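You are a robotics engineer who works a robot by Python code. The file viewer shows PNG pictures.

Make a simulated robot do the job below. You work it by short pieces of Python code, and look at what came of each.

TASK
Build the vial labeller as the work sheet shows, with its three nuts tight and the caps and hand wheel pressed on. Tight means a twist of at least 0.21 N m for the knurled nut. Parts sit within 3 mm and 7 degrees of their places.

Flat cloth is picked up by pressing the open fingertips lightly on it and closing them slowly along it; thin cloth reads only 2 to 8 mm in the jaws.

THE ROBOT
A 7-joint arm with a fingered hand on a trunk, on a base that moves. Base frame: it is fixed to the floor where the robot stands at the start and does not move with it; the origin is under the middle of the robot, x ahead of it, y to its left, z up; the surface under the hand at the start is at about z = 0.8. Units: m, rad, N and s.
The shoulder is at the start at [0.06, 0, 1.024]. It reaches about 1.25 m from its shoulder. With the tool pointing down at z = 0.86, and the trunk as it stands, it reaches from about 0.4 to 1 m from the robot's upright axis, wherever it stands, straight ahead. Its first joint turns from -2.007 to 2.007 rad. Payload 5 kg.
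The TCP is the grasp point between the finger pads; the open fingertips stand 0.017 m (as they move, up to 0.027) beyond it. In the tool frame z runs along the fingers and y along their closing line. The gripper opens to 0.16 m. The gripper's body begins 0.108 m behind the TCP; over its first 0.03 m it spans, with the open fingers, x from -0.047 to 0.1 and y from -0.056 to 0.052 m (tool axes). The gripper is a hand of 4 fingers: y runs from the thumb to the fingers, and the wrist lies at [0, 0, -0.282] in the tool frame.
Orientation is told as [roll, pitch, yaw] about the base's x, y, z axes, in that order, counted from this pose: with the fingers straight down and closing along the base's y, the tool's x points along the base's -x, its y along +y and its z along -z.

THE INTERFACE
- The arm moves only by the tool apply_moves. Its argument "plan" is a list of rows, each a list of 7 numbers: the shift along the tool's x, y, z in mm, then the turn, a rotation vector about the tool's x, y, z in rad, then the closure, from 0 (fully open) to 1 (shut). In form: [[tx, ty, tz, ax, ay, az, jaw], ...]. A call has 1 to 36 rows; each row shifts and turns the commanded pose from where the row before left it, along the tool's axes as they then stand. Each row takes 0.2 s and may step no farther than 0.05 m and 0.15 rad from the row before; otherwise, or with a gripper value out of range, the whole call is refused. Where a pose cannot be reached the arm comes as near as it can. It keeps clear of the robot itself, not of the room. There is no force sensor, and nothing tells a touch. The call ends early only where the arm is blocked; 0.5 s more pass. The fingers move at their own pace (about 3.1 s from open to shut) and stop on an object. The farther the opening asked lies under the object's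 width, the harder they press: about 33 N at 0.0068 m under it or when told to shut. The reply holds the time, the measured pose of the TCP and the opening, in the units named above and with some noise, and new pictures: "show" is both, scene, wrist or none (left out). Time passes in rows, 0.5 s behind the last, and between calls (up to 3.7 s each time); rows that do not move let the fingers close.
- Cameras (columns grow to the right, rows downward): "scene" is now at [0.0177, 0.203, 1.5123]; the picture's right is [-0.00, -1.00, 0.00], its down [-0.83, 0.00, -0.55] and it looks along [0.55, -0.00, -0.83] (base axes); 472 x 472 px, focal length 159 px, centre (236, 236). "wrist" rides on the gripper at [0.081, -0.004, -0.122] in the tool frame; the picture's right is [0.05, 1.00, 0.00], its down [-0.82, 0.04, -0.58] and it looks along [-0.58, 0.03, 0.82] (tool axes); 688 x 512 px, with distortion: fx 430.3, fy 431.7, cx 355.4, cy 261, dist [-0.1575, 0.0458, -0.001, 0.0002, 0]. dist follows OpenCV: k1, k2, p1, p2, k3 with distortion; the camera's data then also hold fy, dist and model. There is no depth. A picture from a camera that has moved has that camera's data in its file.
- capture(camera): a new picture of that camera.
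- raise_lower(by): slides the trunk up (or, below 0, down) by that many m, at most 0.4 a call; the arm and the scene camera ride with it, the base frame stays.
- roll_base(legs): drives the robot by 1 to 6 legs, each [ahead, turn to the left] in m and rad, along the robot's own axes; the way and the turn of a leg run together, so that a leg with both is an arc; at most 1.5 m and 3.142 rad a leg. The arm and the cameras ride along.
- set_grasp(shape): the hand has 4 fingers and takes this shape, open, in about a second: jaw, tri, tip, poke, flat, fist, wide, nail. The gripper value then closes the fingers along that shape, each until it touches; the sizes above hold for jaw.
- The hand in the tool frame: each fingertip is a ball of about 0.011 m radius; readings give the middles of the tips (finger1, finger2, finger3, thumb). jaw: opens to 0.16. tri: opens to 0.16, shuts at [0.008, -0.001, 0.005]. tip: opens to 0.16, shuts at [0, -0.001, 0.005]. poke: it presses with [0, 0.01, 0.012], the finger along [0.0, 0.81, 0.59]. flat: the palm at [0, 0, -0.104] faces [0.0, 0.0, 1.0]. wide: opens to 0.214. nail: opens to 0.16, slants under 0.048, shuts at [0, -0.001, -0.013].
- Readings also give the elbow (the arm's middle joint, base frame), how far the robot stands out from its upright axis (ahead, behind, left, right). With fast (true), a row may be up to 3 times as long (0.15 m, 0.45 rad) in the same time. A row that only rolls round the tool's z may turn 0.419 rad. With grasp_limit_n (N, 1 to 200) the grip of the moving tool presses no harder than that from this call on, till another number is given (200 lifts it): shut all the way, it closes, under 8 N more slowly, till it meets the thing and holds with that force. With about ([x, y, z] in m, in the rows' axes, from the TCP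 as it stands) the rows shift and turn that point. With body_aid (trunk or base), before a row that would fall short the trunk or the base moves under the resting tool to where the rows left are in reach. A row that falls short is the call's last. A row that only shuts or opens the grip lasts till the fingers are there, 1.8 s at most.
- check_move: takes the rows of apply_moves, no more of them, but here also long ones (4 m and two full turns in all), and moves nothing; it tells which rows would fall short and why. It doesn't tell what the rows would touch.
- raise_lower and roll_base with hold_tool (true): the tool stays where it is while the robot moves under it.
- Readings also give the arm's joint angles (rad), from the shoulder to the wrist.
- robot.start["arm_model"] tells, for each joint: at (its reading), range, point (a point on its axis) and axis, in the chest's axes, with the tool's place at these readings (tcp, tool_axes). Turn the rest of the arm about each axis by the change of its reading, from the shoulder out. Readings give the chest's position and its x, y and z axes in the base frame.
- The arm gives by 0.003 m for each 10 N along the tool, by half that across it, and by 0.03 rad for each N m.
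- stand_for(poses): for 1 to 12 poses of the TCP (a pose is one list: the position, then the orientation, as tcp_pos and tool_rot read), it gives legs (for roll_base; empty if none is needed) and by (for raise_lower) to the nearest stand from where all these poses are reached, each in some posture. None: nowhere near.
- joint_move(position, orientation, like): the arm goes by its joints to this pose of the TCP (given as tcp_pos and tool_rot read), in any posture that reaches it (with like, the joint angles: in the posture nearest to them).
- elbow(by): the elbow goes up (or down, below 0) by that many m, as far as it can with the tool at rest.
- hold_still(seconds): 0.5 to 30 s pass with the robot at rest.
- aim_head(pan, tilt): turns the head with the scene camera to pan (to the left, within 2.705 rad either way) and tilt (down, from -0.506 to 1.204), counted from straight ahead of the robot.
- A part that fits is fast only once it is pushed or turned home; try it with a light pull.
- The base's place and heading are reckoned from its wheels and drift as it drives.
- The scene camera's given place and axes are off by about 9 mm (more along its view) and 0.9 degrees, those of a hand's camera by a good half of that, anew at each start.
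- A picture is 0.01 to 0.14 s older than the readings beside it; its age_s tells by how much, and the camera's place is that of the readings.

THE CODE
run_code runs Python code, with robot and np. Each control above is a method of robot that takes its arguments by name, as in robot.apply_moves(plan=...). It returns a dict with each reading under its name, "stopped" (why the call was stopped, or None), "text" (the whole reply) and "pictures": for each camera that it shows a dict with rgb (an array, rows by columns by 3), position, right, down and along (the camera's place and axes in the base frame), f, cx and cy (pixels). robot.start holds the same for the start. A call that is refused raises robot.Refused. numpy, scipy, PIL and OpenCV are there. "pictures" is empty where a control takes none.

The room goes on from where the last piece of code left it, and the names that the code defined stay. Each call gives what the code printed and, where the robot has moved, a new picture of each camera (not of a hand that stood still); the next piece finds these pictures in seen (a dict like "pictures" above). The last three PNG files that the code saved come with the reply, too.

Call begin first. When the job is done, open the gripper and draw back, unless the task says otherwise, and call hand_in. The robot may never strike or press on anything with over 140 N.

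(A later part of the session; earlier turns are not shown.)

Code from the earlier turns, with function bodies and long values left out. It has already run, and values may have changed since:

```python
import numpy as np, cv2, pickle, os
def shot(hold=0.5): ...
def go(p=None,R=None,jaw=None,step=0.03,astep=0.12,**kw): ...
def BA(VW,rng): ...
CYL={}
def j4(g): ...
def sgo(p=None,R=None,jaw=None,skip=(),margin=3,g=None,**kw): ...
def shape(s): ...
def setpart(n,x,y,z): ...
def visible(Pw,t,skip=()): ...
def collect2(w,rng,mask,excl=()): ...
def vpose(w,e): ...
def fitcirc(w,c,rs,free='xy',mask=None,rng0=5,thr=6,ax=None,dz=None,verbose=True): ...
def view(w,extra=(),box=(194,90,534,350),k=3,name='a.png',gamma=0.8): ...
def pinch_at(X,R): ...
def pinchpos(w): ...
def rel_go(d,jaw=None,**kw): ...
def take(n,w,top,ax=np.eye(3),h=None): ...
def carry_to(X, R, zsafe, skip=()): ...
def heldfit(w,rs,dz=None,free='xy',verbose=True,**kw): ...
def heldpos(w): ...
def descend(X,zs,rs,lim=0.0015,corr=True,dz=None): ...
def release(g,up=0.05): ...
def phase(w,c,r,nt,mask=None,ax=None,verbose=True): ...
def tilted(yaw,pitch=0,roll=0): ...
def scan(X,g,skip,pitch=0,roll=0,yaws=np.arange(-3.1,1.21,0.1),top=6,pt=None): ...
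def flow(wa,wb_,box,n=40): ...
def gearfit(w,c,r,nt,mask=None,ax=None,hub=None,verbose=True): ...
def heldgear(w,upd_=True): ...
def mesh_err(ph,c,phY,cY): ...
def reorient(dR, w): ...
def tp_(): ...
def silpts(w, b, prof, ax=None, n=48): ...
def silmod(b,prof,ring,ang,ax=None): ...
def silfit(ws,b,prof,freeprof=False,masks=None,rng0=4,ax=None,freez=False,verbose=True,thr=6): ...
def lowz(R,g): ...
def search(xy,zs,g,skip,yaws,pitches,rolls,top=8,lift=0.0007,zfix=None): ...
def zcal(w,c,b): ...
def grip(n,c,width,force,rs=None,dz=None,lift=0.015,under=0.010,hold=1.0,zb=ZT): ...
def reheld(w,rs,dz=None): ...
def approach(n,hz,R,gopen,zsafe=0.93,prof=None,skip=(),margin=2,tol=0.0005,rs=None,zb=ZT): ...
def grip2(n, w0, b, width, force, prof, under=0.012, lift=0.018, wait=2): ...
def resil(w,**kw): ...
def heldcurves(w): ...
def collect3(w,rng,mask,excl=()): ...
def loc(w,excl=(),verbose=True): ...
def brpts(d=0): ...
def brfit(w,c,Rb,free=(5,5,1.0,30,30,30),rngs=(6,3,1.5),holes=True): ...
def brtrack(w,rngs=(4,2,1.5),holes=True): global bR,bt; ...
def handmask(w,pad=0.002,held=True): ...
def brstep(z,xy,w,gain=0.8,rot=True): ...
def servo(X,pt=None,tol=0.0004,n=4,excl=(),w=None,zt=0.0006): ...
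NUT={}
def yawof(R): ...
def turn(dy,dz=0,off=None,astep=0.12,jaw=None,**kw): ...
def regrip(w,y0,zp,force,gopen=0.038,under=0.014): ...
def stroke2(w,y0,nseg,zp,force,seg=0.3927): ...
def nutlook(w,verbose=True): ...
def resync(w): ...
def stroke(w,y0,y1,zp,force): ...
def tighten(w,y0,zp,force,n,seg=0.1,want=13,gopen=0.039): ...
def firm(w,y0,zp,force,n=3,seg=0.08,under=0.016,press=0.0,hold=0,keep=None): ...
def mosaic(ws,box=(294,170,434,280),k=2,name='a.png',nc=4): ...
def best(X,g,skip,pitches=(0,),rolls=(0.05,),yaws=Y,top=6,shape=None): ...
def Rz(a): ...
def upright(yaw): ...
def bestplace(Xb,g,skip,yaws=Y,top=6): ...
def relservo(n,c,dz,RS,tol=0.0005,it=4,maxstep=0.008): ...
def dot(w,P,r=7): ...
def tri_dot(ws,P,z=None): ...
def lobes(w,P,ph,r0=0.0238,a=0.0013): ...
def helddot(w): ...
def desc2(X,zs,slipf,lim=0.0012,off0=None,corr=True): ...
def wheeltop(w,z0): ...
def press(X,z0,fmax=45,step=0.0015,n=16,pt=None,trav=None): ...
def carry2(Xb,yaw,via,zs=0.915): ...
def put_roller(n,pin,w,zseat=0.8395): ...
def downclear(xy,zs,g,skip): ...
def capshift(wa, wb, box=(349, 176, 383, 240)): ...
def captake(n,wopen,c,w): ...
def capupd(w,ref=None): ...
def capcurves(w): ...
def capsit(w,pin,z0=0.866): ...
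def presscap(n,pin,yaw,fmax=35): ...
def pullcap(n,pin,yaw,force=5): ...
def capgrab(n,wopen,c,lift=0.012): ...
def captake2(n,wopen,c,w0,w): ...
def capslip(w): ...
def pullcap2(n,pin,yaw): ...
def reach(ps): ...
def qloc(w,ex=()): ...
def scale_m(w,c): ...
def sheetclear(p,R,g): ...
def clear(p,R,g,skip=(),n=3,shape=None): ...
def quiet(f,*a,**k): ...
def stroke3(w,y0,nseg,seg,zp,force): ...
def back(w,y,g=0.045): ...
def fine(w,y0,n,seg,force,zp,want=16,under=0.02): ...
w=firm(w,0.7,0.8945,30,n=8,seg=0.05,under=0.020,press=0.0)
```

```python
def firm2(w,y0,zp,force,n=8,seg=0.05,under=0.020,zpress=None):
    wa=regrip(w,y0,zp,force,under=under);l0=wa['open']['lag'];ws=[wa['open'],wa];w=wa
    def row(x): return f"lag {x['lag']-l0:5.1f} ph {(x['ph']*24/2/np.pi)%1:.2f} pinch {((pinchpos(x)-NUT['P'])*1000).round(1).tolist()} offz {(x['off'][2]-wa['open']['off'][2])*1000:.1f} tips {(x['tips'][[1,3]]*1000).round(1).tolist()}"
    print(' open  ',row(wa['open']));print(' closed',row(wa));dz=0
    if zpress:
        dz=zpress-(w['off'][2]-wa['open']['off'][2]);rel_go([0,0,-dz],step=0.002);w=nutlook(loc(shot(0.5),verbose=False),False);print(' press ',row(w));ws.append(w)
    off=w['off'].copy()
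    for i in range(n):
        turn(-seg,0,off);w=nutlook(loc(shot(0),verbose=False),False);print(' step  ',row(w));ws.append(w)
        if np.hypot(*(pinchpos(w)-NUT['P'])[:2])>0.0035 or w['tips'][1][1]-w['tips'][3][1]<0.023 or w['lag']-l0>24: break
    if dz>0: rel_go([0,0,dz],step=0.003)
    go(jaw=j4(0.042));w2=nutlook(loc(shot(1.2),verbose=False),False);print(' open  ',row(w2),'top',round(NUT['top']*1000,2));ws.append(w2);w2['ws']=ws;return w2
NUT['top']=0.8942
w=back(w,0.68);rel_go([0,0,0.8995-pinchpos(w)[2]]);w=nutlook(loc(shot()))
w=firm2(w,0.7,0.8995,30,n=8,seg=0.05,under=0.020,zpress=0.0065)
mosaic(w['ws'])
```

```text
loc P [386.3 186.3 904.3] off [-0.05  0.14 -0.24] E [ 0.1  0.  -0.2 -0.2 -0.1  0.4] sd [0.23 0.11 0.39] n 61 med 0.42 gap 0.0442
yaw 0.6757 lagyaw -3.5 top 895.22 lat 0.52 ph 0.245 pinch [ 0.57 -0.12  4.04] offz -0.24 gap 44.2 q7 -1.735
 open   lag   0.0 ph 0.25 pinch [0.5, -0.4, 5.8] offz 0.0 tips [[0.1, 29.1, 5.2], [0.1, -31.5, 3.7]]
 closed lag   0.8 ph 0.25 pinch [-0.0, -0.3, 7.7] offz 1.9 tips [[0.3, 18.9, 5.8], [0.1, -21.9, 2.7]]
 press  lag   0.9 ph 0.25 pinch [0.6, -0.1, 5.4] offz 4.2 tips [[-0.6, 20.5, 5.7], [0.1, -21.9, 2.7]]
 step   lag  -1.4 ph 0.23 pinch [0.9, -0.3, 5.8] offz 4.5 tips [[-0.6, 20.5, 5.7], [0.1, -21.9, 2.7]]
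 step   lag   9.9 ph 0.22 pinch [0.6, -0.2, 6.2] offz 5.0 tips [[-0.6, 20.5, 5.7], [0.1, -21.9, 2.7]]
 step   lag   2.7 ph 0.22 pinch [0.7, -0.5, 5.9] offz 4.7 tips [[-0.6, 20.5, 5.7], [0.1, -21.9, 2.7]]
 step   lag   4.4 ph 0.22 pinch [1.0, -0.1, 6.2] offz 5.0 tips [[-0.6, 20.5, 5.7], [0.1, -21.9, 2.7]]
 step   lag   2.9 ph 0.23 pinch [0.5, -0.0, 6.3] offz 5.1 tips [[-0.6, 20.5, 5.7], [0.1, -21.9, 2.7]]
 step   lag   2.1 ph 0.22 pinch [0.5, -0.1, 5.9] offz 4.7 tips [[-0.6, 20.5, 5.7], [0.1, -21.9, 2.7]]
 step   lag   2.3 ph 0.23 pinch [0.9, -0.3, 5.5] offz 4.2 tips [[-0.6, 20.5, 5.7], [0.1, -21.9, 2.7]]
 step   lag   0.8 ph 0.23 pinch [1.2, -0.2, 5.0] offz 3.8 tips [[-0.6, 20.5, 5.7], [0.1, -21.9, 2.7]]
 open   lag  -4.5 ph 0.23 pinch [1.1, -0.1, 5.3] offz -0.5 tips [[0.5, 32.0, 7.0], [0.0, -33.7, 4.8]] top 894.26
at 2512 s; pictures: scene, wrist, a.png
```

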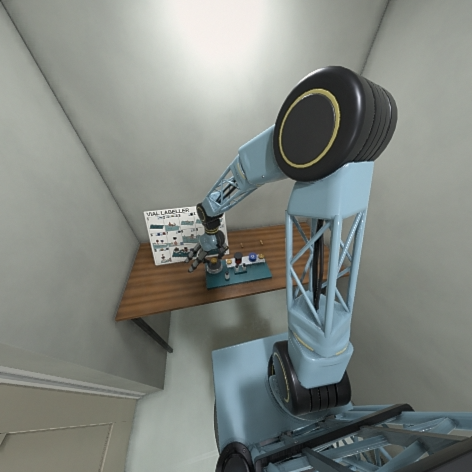

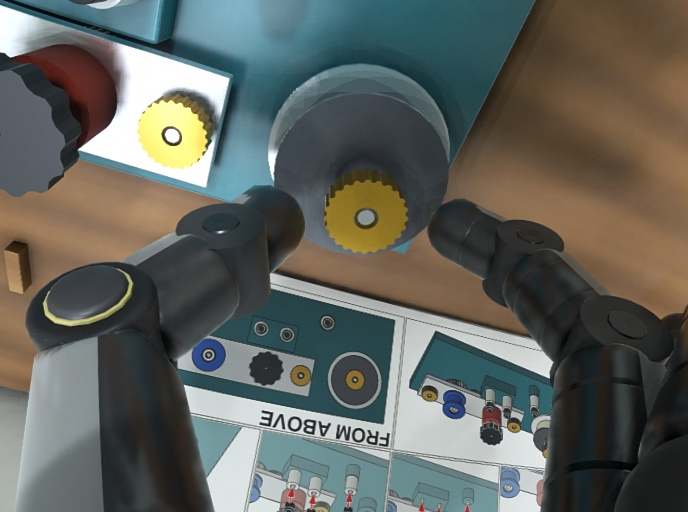

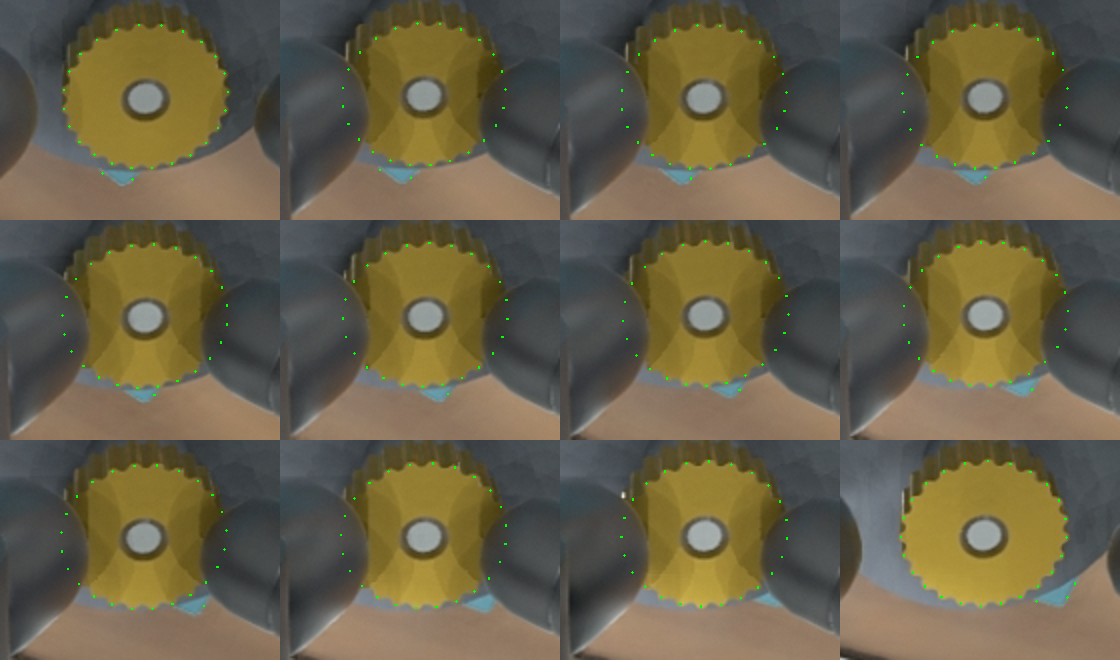

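```python
import inspect
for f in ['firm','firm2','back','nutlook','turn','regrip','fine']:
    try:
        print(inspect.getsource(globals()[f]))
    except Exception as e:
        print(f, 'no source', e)
print(NUT)
```

```text
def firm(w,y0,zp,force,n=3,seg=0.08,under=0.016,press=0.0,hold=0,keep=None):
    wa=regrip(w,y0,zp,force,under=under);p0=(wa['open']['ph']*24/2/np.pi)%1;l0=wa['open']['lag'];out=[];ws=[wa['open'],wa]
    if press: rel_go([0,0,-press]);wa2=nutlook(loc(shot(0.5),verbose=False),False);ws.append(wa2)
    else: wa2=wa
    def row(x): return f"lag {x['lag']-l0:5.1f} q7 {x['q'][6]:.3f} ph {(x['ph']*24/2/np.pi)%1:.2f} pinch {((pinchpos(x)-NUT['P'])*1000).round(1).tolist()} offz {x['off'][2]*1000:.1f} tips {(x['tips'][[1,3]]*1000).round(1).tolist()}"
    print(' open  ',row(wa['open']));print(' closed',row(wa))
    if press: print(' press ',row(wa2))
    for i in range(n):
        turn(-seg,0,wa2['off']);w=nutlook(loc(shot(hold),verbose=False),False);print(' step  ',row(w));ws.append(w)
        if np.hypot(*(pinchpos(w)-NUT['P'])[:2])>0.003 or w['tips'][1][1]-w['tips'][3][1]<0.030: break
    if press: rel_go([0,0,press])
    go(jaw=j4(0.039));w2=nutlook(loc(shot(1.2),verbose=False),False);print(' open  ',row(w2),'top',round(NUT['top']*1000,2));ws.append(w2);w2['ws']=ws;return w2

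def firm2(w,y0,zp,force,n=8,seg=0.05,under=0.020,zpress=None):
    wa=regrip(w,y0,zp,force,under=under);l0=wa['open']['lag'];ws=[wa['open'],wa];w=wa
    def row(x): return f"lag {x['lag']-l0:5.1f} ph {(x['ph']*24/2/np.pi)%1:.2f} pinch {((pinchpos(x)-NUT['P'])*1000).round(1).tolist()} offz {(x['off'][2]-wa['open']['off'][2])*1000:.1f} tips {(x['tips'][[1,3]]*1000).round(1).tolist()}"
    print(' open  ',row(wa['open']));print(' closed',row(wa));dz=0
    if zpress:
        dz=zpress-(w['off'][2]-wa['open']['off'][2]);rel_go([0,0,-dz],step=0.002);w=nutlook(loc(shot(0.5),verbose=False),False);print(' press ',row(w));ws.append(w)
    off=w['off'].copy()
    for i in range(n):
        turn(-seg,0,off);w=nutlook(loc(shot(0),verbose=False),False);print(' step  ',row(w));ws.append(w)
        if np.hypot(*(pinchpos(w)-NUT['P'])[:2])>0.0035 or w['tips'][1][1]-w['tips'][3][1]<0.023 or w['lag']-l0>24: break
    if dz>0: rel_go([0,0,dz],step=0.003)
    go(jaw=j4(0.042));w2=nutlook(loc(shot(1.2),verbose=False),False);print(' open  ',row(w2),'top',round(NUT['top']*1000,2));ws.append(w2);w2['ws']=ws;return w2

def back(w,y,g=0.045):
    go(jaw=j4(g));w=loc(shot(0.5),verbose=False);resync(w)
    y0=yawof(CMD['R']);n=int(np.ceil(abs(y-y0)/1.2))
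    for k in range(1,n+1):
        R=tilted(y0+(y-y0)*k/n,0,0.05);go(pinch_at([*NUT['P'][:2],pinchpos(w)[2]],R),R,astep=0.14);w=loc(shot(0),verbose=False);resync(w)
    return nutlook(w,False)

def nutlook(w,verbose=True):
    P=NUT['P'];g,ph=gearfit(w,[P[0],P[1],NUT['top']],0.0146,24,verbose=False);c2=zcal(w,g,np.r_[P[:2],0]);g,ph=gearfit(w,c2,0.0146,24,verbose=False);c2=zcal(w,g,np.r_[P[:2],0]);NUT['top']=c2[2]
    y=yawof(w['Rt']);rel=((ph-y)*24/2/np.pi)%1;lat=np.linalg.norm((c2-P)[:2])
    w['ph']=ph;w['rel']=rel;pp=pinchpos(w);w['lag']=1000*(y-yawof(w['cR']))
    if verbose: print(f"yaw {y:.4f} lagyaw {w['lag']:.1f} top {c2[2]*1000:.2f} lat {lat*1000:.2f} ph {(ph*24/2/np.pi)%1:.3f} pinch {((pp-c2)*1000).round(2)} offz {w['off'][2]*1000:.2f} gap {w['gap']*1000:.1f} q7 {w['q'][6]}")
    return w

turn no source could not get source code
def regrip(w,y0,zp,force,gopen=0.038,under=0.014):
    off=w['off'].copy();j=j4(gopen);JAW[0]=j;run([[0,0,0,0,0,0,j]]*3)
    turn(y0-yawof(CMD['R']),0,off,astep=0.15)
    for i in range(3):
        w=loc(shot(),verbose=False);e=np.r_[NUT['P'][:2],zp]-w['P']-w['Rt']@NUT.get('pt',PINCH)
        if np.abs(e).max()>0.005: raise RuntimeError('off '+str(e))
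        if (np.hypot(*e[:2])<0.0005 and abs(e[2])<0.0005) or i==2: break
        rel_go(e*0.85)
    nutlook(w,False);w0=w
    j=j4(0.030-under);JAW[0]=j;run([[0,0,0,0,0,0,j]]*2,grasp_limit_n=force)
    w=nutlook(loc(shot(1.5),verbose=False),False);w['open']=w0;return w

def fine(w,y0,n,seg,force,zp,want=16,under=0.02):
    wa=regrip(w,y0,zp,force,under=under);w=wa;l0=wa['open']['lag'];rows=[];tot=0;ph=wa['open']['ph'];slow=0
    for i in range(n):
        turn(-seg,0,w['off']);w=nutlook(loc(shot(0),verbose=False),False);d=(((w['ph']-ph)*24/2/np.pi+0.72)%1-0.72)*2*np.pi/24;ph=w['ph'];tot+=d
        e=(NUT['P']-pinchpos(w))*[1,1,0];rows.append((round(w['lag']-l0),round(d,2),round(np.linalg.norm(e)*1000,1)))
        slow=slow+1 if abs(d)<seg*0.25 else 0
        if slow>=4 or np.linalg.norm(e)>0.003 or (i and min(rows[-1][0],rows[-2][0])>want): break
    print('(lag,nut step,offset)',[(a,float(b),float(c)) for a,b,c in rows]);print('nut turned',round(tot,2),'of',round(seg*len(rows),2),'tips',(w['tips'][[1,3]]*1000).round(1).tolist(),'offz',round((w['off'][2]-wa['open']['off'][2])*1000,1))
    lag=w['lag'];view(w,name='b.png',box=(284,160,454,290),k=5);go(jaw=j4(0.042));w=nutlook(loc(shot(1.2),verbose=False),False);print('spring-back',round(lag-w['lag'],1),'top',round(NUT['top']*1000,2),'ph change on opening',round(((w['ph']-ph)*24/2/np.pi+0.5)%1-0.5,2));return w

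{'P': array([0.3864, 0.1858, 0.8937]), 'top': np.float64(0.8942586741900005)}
at 2512 s; pictures: none, as the robot has not moved
```

```python
w=back(w,0.68)
w=firm2(w,0.7,0.8945,30,n=14,seg=0.05,under=0.020)
```

```text
Traceback (most recent call last):
  File "code212", line 2, in <module>
    w=firm2(w,0.7,0.8945,30,n=14,seg=0.05,under=0.020)
  File "code210", line 2, in firm2
    wa=regrip(w,y0,zp,force,under=under);l0=wa['open']['lag'];ws=[wa['open'],wa];w=wa
  File "code79", line 6, in regrip
    if np.abs(e).max()>0.005: raise RuntimeError('off '+str(e))
                              ^^^^^^^^^^^^^^^^^^^^^^^^^^^^^^^^^
RuntimeError: off [ 0.0009 -0.     -0.0057]
at 2516 s; pictures: scene, wrist
```

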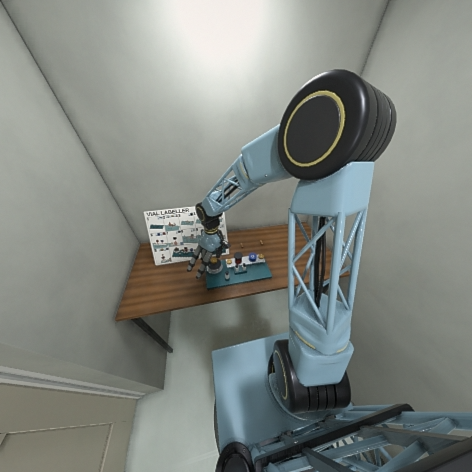

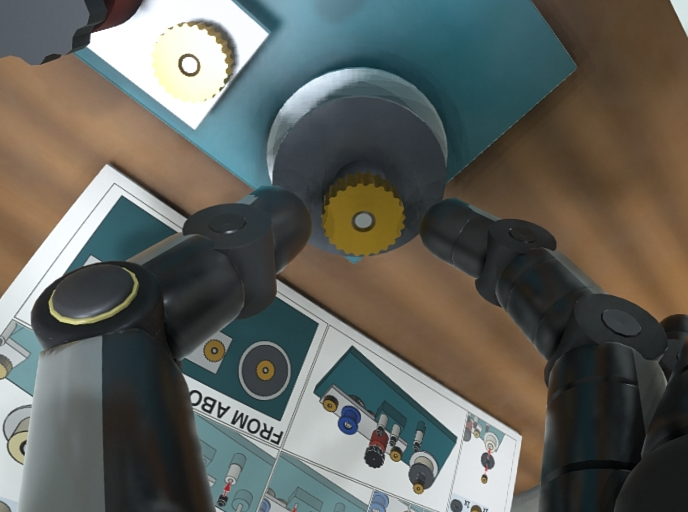

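```python
rel_go([0,0,-0.005],step=0.003)
w=nutlook(loc(shot(0.5),verbose=False))
w=firm2(w,0.7,0.8945,30,n=14,seg=0.05,under=0.020)
```

```text
yaw 0.6989 lagyaw -1.1 top 894.82 lat 0.35 ph 0.228 pinch [-0.57 -0.05  0.68] offz 0.64 gap 36.8 q7 -1.747
Traceback (most recent call last):
  File "code213", line 3, in <module>
    w=firm2(w,0.7,0.8945,30,n=14,seg=0.05,under=0.020)
  File "code210", line 2, in firm2
    wa=regrip(w,y0,zp,force,under=under);l0=wa['open']['lag'];ws=[wa['open'],wa];w=wa
  File "code79", line 3, in regrip
    turn(y0-yawof(CMD['R']),0,off,astep=0.15)
    ~~~~^^^^^^^^^^^^^^^^^^^^^^^^^^^^^^^^^^^^^
AttributeError: 'NoneType' object has no attribute 'get'
at 2518 s; pictures: scene, wrist
```

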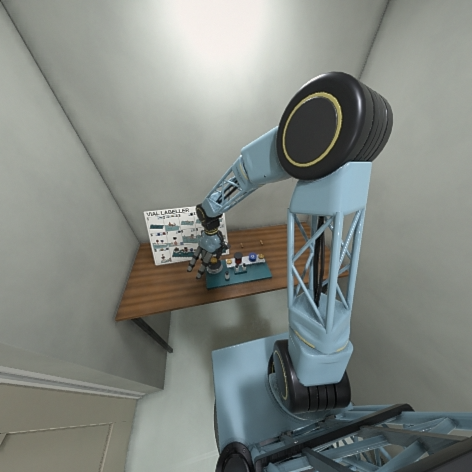

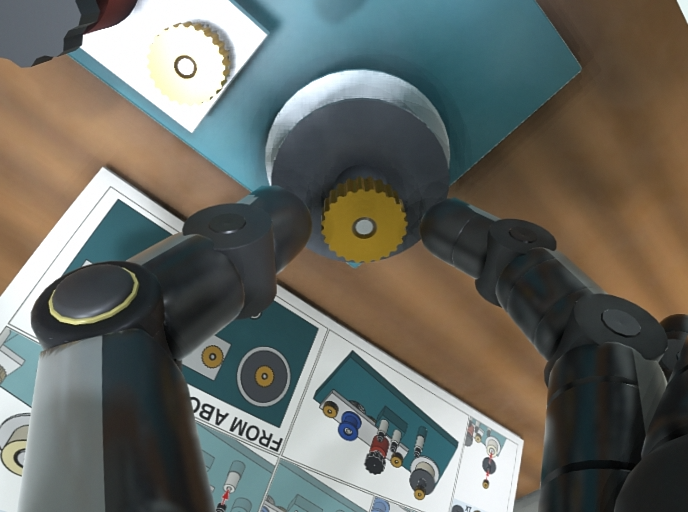

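```python
w=firm2(w,0.72,0.8945,30,n=14,seg=0.05,under=0.020)
```

```text
open   lag   0.0 ph 0.23 pinch [-0.2, 0.4, 0.5] offz 0.0 tips [[0.4, 28.9, 7.2], [0.9, -32.4, 4.1]]
 closed lag   2.4 ph 0.23 pinch [0.0, 0.1, -0.1] offz -0.6 tips [[-0.4, 20.5, 6.1], [0.2, -24.5, 3.0]]
 step   lag   9.9 ph 0.18 pinch [-0.0, -0.0, 0.3] offz -0.2 tips [[-0.4, 20.5, 6.1], [0.2, -24.5, 3.0]]
 step   lag  11.1 ph 0.14 pinch [-0.1, 0.1, 0.6] offz 0.1 tips [[-0.4, 20.5, 6.1], [0.2, -24.5, 3.0]]
 step   lag  15.3 ph 0.00 pinch [-0.1, -0.1, 0.6] offz 0.1 tips [[0.1, 21.5, 5.8], [0.2, -24.5, 3.0]]
 step   lag  14.3 ph 0.83 pinch [-0.4, -0.0, 0.4] offz -0.1 tips [[0.1, 21.5, 5.8], [0.2, -24.5, 3.0]]
 step   lag   9.9 ph 0.70 pinch [-0.2, -0.3, 0.3] offz -0.2 tips [[0.1, 21.5, 5.8], [0.2, -24.5, 3.0]]
 step   lag  16.6 ph 0.69 pinch [-1.2, -0.6, 0.8] offz 0.3 tips [[0.1, 21.5, 5.8], [0.2, -24.5, 3.0]]
 step   lag   6.3 ph 0.70 pinch [-2.4, -1.0, 1.2] offz 0.7 tips [[0.1, 21.5, 5.8], [0.3, -24.1, 3.6]]
 step   lag   6.7 ph 0.69 pinch [-2.6, -0.8, 1.2] offz 0.7 tips [[0.1, 21.5, 5.8], [0.1, -22.7, 3.0]]
 step   lag   8.1 ph 0.70 pinch [-1.9, -0.4, 1.8] offz 1.3 tips [[0.1, 21.5, 5.8], [0.1, -22.7, 3.0]]
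 step   lag  10.7 ph 0.72 pinch [-1.4, 0.0, 2.8] offz 2.3 tips [[0.1, 19.7, 5.8], [0.1, -22.7, 3.0]]
 step   lag   7.9 ph 0.79 pinch [-0.4, 2.5, 7.9] offz 7.4 tips [[0.2, 13.2, 3.8], [-0.6, -15.2, 0.1]]
 step   lag  17.9 ph 0.66 pinch [-0.3, 2.2, 8.1] offz 7.6 tips [[0.2, 13.2, 3.8], [-0.1, -14.8, 0.8]]
 step   lag  16.7 ph 0.48 pinch [0.0, 2.2, 8.0] offz 7.5 tips [[0.4, 14.6, 3.9], [-0.1, -15.3, 0.1]]
 step   lag  17.3 ph 0.32 pinch [0.2, 2.1, 8.0] offz 7.5 tips [[0.1, 13.0, 4.0], [-0.4, -15.4, 1.0]]
 open   lag   5.0 ph 0.36 pinch [-0.1, 0.5, 1.8] offz 1.3 tips [[0.1, 31.6, 7.1], [0.1, -35.1, 4.2]] top 894.78
at 2534 s; pictures: scene, wrist
```

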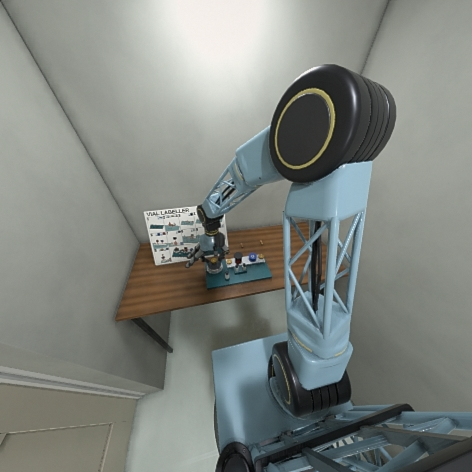

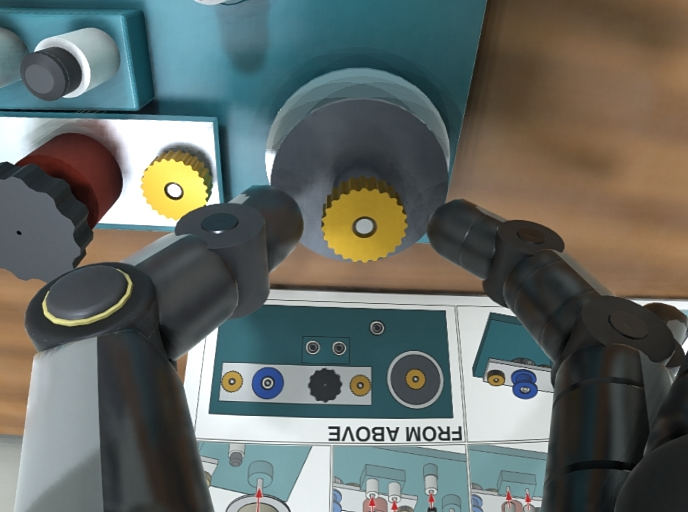

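```python
go(jaw=j4(0.05))
rel_go([0,0,0.10],step=0.01)
w=loc(shot(0.8))
print(w['P'], yawof(w['Rt']))
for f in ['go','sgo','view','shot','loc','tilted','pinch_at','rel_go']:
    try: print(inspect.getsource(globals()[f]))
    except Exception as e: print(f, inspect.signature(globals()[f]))
print(CYL)
```

```text
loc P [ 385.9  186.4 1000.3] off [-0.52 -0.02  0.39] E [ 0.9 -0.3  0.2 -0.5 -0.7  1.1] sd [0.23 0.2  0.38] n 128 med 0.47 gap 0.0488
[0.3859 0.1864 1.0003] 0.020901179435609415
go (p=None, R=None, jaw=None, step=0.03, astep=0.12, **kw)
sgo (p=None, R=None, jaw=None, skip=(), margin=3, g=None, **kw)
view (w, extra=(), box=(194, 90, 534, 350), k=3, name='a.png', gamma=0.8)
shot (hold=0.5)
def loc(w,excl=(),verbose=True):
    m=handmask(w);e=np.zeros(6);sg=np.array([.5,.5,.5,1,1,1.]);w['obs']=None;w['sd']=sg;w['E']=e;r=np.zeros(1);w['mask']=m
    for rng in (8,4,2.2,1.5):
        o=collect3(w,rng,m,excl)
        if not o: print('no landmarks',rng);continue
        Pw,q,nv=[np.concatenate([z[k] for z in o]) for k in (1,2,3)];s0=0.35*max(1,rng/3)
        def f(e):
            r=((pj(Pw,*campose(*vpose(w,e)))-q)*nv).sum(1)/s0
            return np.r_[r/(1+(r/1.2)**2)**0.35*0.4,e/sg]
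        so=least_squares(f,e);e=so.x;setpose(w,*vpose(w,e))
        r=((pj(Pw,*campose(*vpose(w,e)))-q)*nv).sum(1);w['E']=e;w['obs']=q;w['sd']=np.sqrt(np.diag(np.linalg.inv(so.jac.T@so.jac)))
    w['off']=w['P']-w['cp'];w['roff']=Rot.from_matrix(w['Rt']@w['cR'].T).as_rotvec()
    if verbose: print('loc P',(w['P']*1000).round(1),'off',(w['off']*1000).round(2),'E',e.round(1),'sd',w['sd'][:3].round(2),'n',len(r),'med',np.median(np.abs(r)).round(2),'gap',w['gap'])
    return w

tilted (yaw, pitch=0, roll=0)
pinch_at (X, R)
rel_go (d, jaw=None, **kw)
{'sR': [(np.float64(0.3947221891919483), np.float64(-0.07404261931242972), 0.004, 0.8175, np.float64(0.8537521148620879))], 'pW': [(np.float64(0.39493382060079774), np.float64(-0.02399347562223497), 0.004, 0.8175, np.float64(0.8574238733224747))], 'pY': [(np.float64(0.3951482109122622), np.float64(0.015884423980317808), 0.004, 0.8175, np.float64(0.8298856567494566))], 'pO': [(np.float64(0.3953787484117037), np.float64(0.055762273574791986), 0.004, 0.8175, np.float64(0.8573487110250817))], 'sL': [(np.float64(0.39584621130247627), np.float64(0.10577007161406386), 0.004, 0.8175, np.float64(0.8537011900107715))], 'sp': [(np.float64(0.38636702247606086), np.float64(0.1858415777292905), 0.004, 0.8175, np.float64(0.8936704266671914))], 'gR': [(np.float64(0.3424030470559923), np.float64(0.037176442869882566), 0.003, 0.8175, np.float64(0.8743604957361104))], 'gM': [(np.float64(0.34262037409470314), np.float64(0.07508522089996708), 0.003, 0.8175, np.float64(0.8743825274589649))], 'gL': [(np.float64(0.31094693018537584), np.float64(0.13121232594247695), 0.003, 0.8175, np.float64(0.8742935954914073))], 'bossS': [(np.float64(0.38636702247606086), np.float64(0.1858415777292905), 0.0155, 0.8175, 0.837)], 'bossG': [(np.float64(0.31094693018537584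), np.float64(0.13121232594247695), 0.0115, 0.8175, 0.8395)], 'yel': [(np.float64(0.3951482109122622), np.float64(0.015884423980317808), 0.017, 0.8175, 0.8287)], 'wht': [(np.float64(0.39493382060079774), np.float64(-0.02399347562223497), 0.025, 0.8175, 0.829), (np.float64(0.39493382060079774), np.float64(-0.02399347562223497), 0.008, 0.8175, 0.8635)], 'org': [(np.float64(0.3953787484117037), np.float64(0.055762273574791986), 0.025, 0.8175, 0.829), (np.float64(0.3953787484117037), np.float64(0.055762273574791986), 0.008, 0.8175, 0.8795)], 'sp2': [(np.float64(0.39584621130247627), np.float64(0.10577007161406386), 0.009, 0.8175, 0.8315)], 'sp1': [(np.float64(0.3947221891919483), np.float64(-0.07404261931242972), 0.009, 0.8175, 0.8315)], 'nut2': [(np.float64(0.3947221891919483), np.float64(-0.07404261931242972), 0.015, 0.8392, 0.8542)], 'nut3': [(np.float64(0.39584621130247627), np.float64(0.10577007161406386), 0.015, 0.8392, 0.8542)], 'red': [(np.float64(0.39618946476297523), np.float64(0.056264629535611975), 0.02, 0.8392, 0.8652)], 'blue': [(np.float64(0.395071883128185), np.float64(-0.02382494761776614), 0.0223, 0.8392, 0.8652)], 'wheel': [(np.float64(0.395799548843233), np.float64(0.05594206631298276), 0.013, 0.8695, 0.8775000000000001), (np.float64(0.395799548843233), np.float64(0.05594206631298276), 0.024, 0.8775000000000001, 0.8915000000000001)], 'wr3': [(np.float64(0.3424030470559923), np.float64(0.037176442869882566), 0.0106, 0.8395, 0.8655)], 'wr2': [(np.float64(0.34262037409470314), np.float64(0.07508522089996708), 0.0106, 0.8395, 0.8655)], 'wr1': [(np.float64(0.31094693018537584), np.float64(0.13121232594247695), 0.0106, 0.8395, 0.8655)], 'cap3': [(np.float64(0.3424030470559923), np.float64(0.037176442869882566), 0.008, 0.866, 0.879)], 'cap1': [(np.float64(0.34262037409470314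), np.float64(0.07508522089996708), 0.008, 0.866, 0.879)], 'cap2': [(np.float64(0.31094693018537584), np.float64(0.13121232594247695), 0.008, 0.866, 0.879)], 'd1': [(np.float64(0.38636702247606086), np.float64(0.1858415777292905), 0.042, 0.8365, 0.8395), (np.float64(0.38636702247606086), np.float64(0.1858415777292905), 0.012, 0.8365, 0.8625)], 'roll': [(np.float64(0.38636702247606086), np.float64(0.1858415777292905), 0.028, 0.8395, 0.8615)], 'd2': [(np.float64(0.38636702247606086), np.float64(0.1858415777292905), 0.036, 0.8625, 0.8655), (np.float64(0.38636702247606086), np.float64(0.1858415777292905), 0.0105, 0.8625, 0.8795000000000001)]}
at 2538 s; pictures: scene, wrist
```

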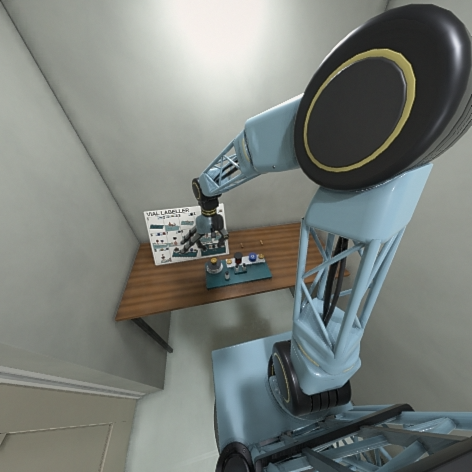

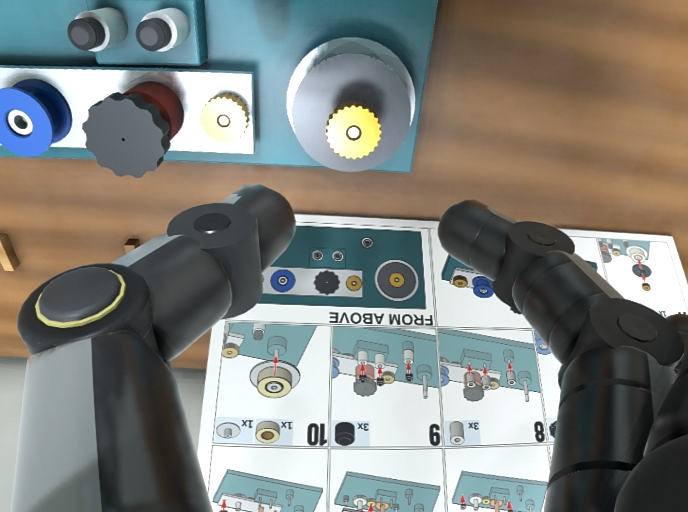

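```python
from PIL import Image
R=tilted(0,0,0)
go(np.array([0.37,0.06,1.03]),R,jaw=j4(0.09))
w=shot(0.8)
print([k for k in w.keys()])
wa=w
go(np.array([0.30,0.06,1.03]),R)
wb=shot(0.8)
def sv(w,name,box=None,k=2):
    im=Image.fromarray(np.asarray(w['rgb']).astype('uint8'))
    if box: im=im.crop(box)
    im=im.rotate(180).resize((im.width*k,im.height*k),Image.LANCZOS);im.save(name)
sv(wa,'a.png');sv(wb,'b.png')
```

```text
['position', 'right', 'down', 'along', 'f', 'cx', 'cy', 'fy', 'dist', 'model', 'age_s', 'rgb', 'tp', 'tR', 'raw', 'P', 'Rt', 'P0', 'R0', 'q', 'tips', 'gap', 'cp', 'cR', 'e']
at 2542 s; pictures: scene, wrist, a.png, b.png
```

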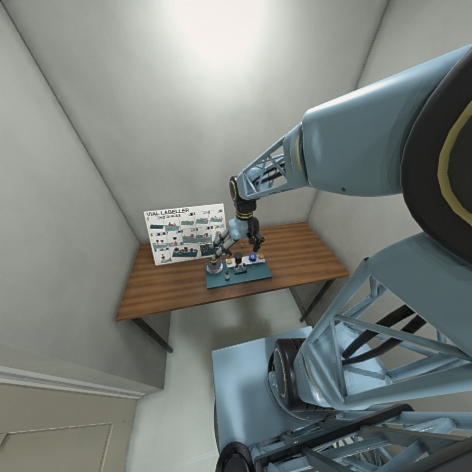

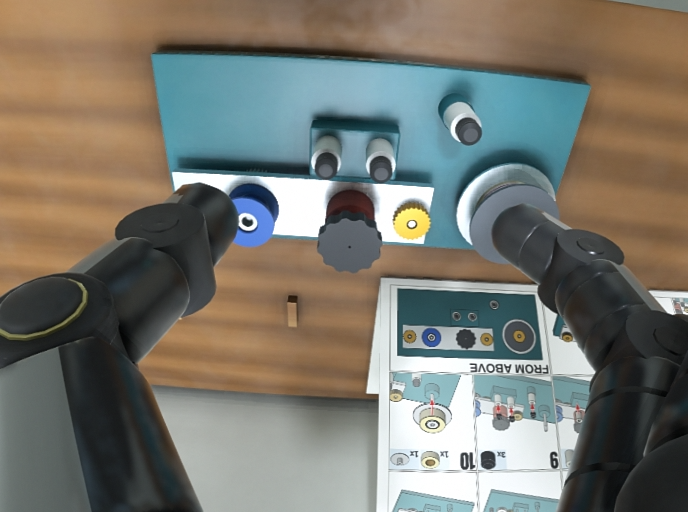

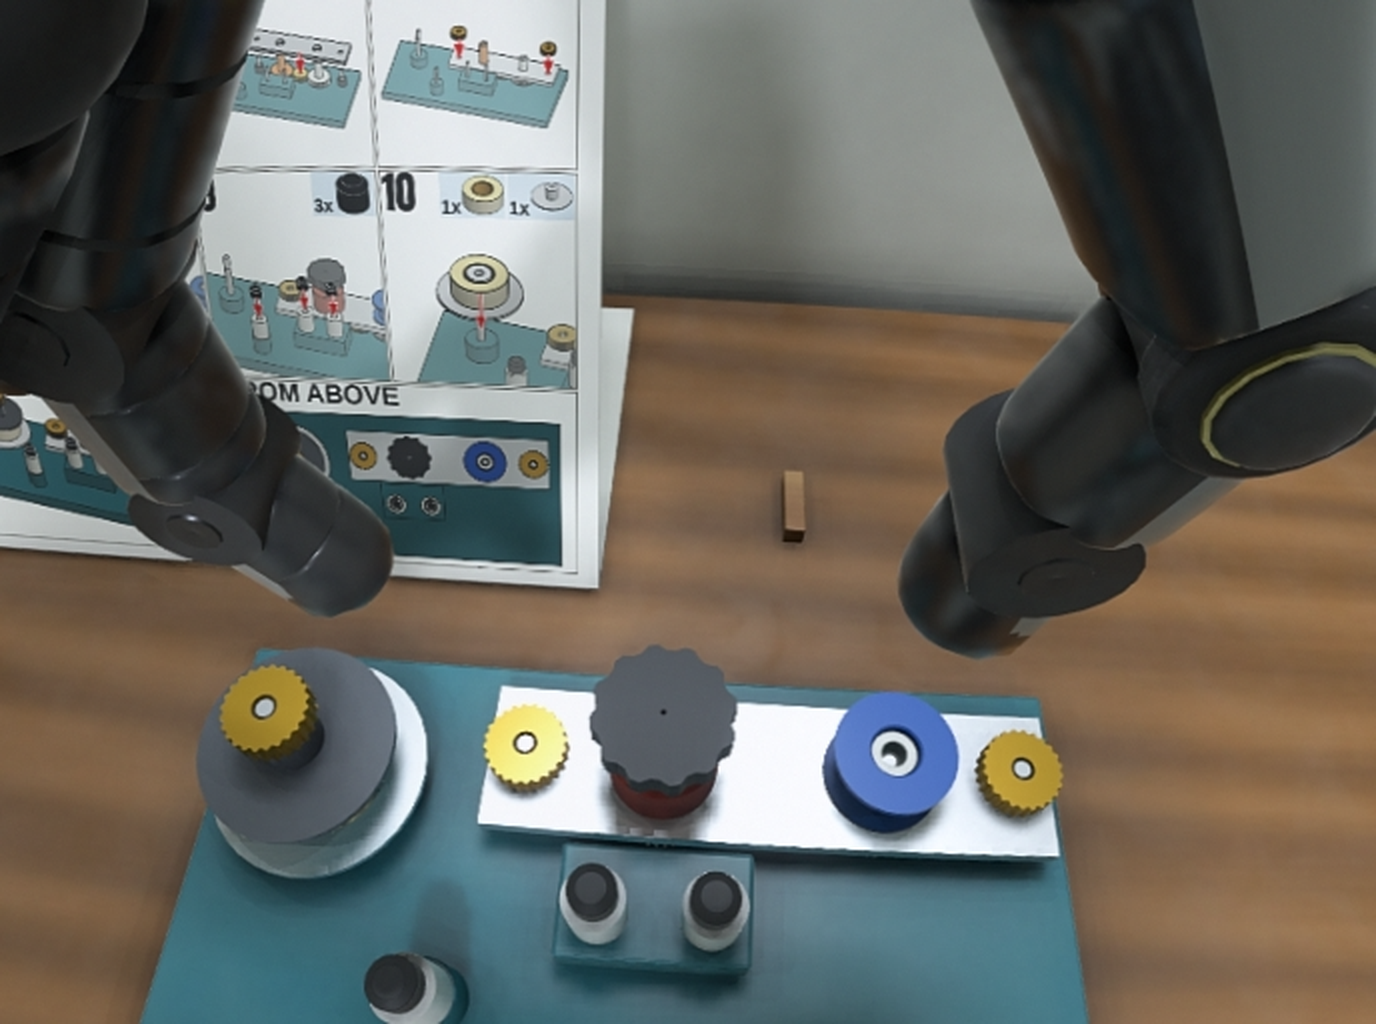

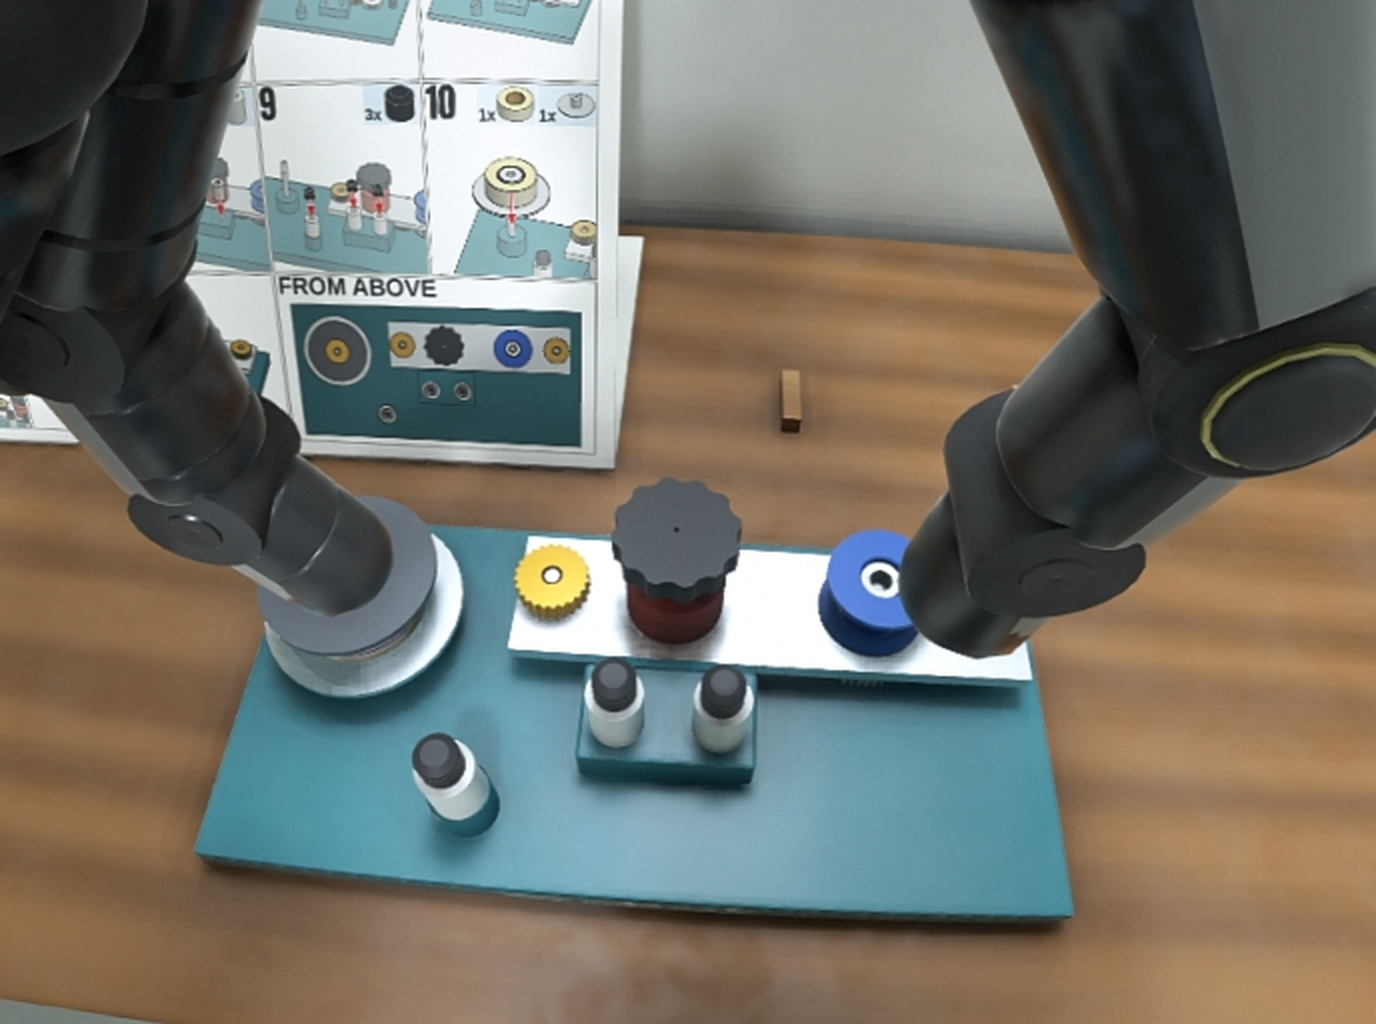

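```python
go(np.array([0.36,0.03,1.10]),tilted(0,0,0),jaw=0.0)
w=shot(2.0)
sv(w,'a.png')
c=robot.capture(camera='scene')
im=Image.fromarray(np.asarray(c['pictures']['scene']['rgb']).astype('uint8')).crop((105,190,365,330));im.resize((im.width*5,im.height*5),Image.LANCZOS).save('b.png')
print(w['gap'],w['P'])
```

```text
0.1593 [0.3588 0.0298 1.1016]
at 2546 s; pictures: scene, wrist, a.png, b.png
```

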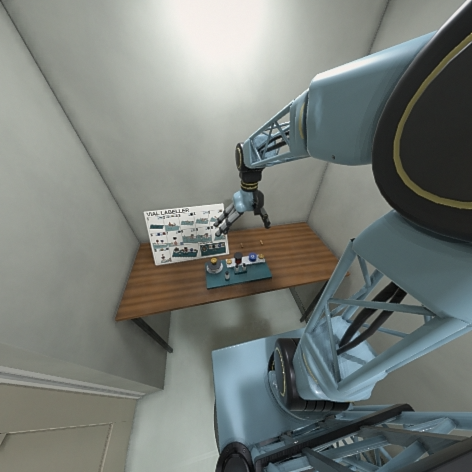

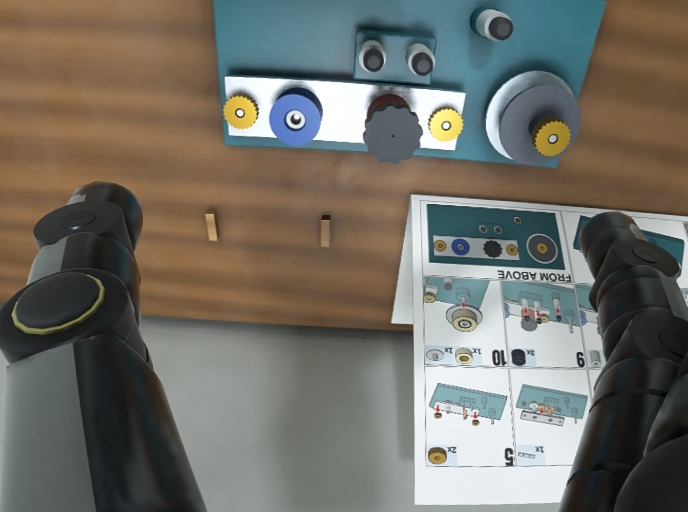

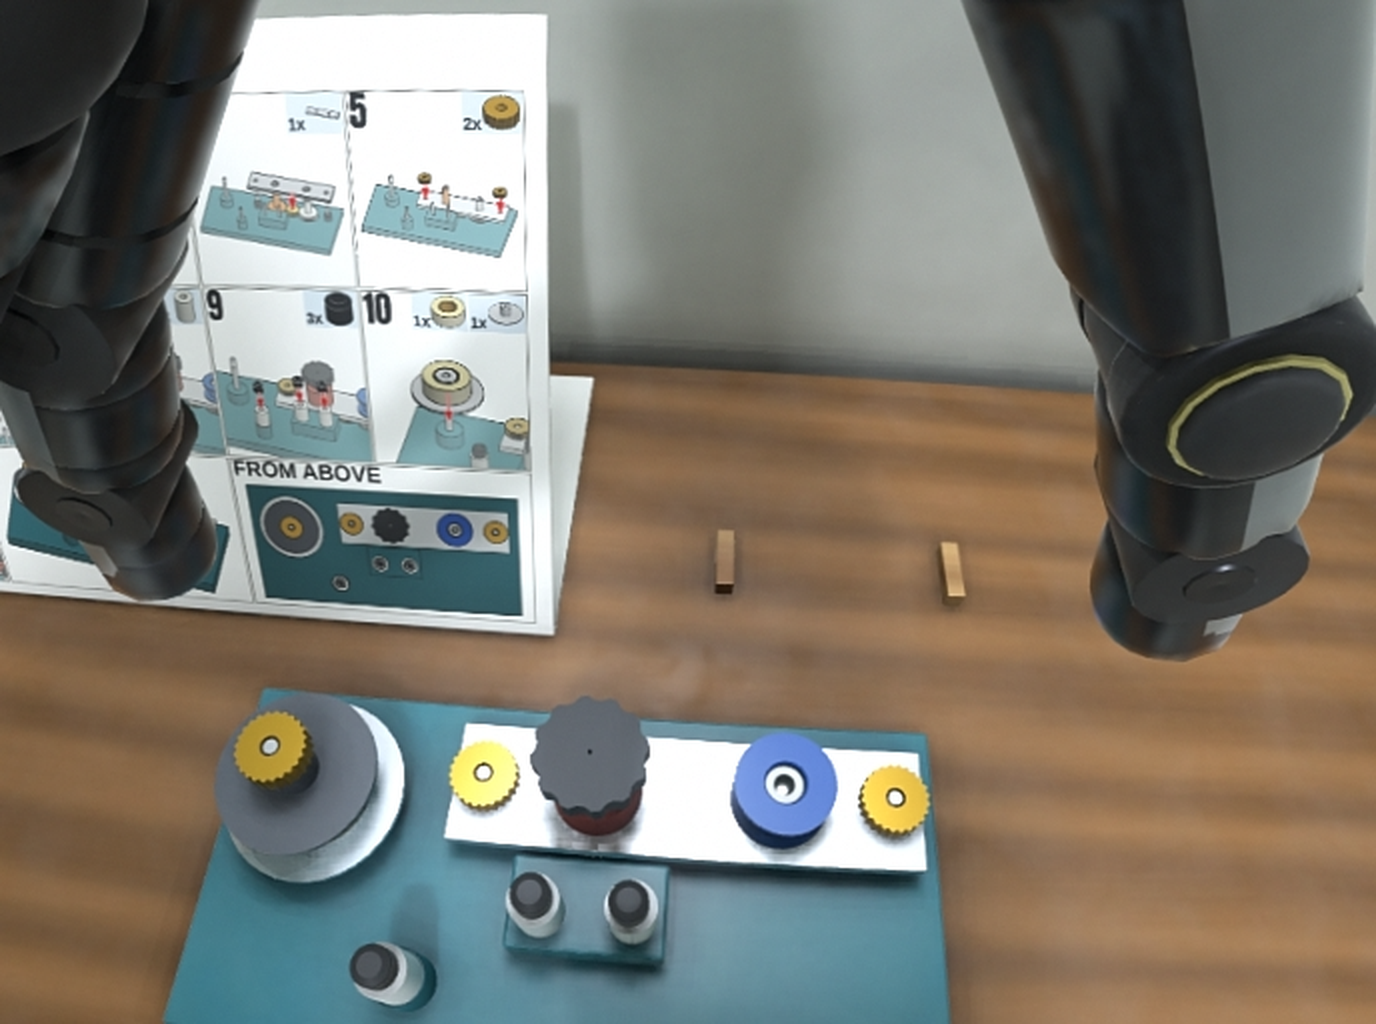

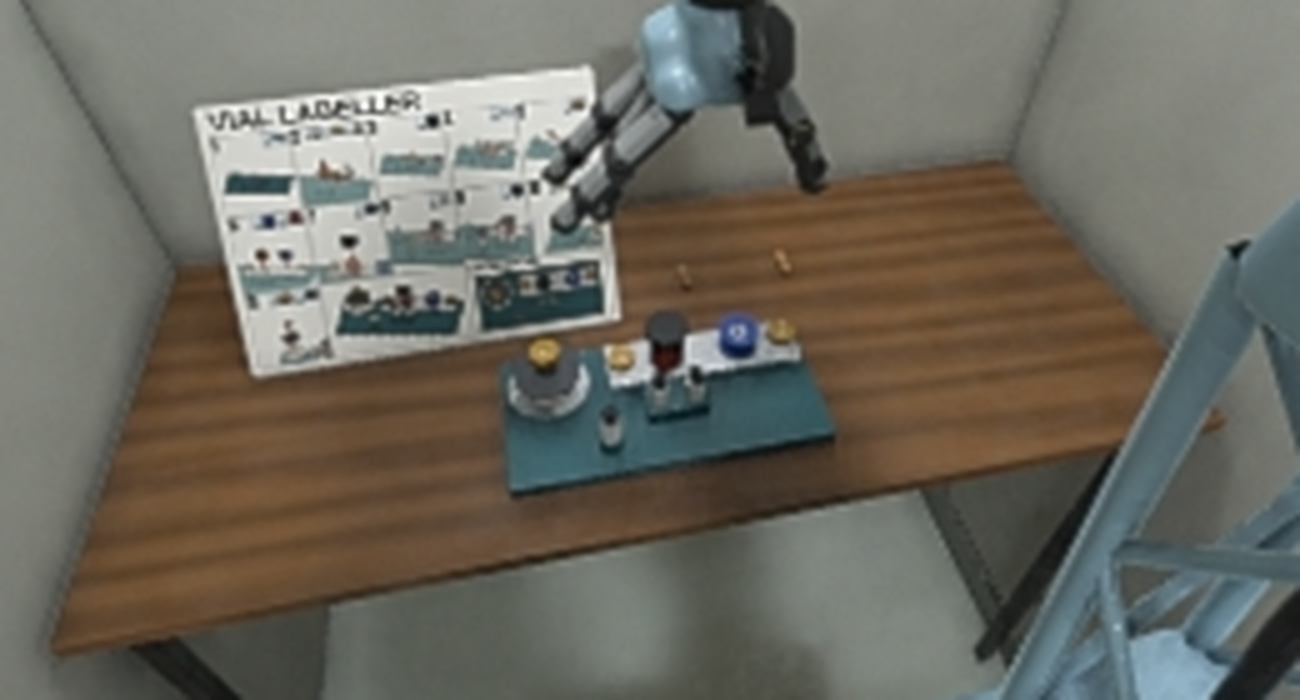

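Request:
hand_in()

```text
Handed in.
```

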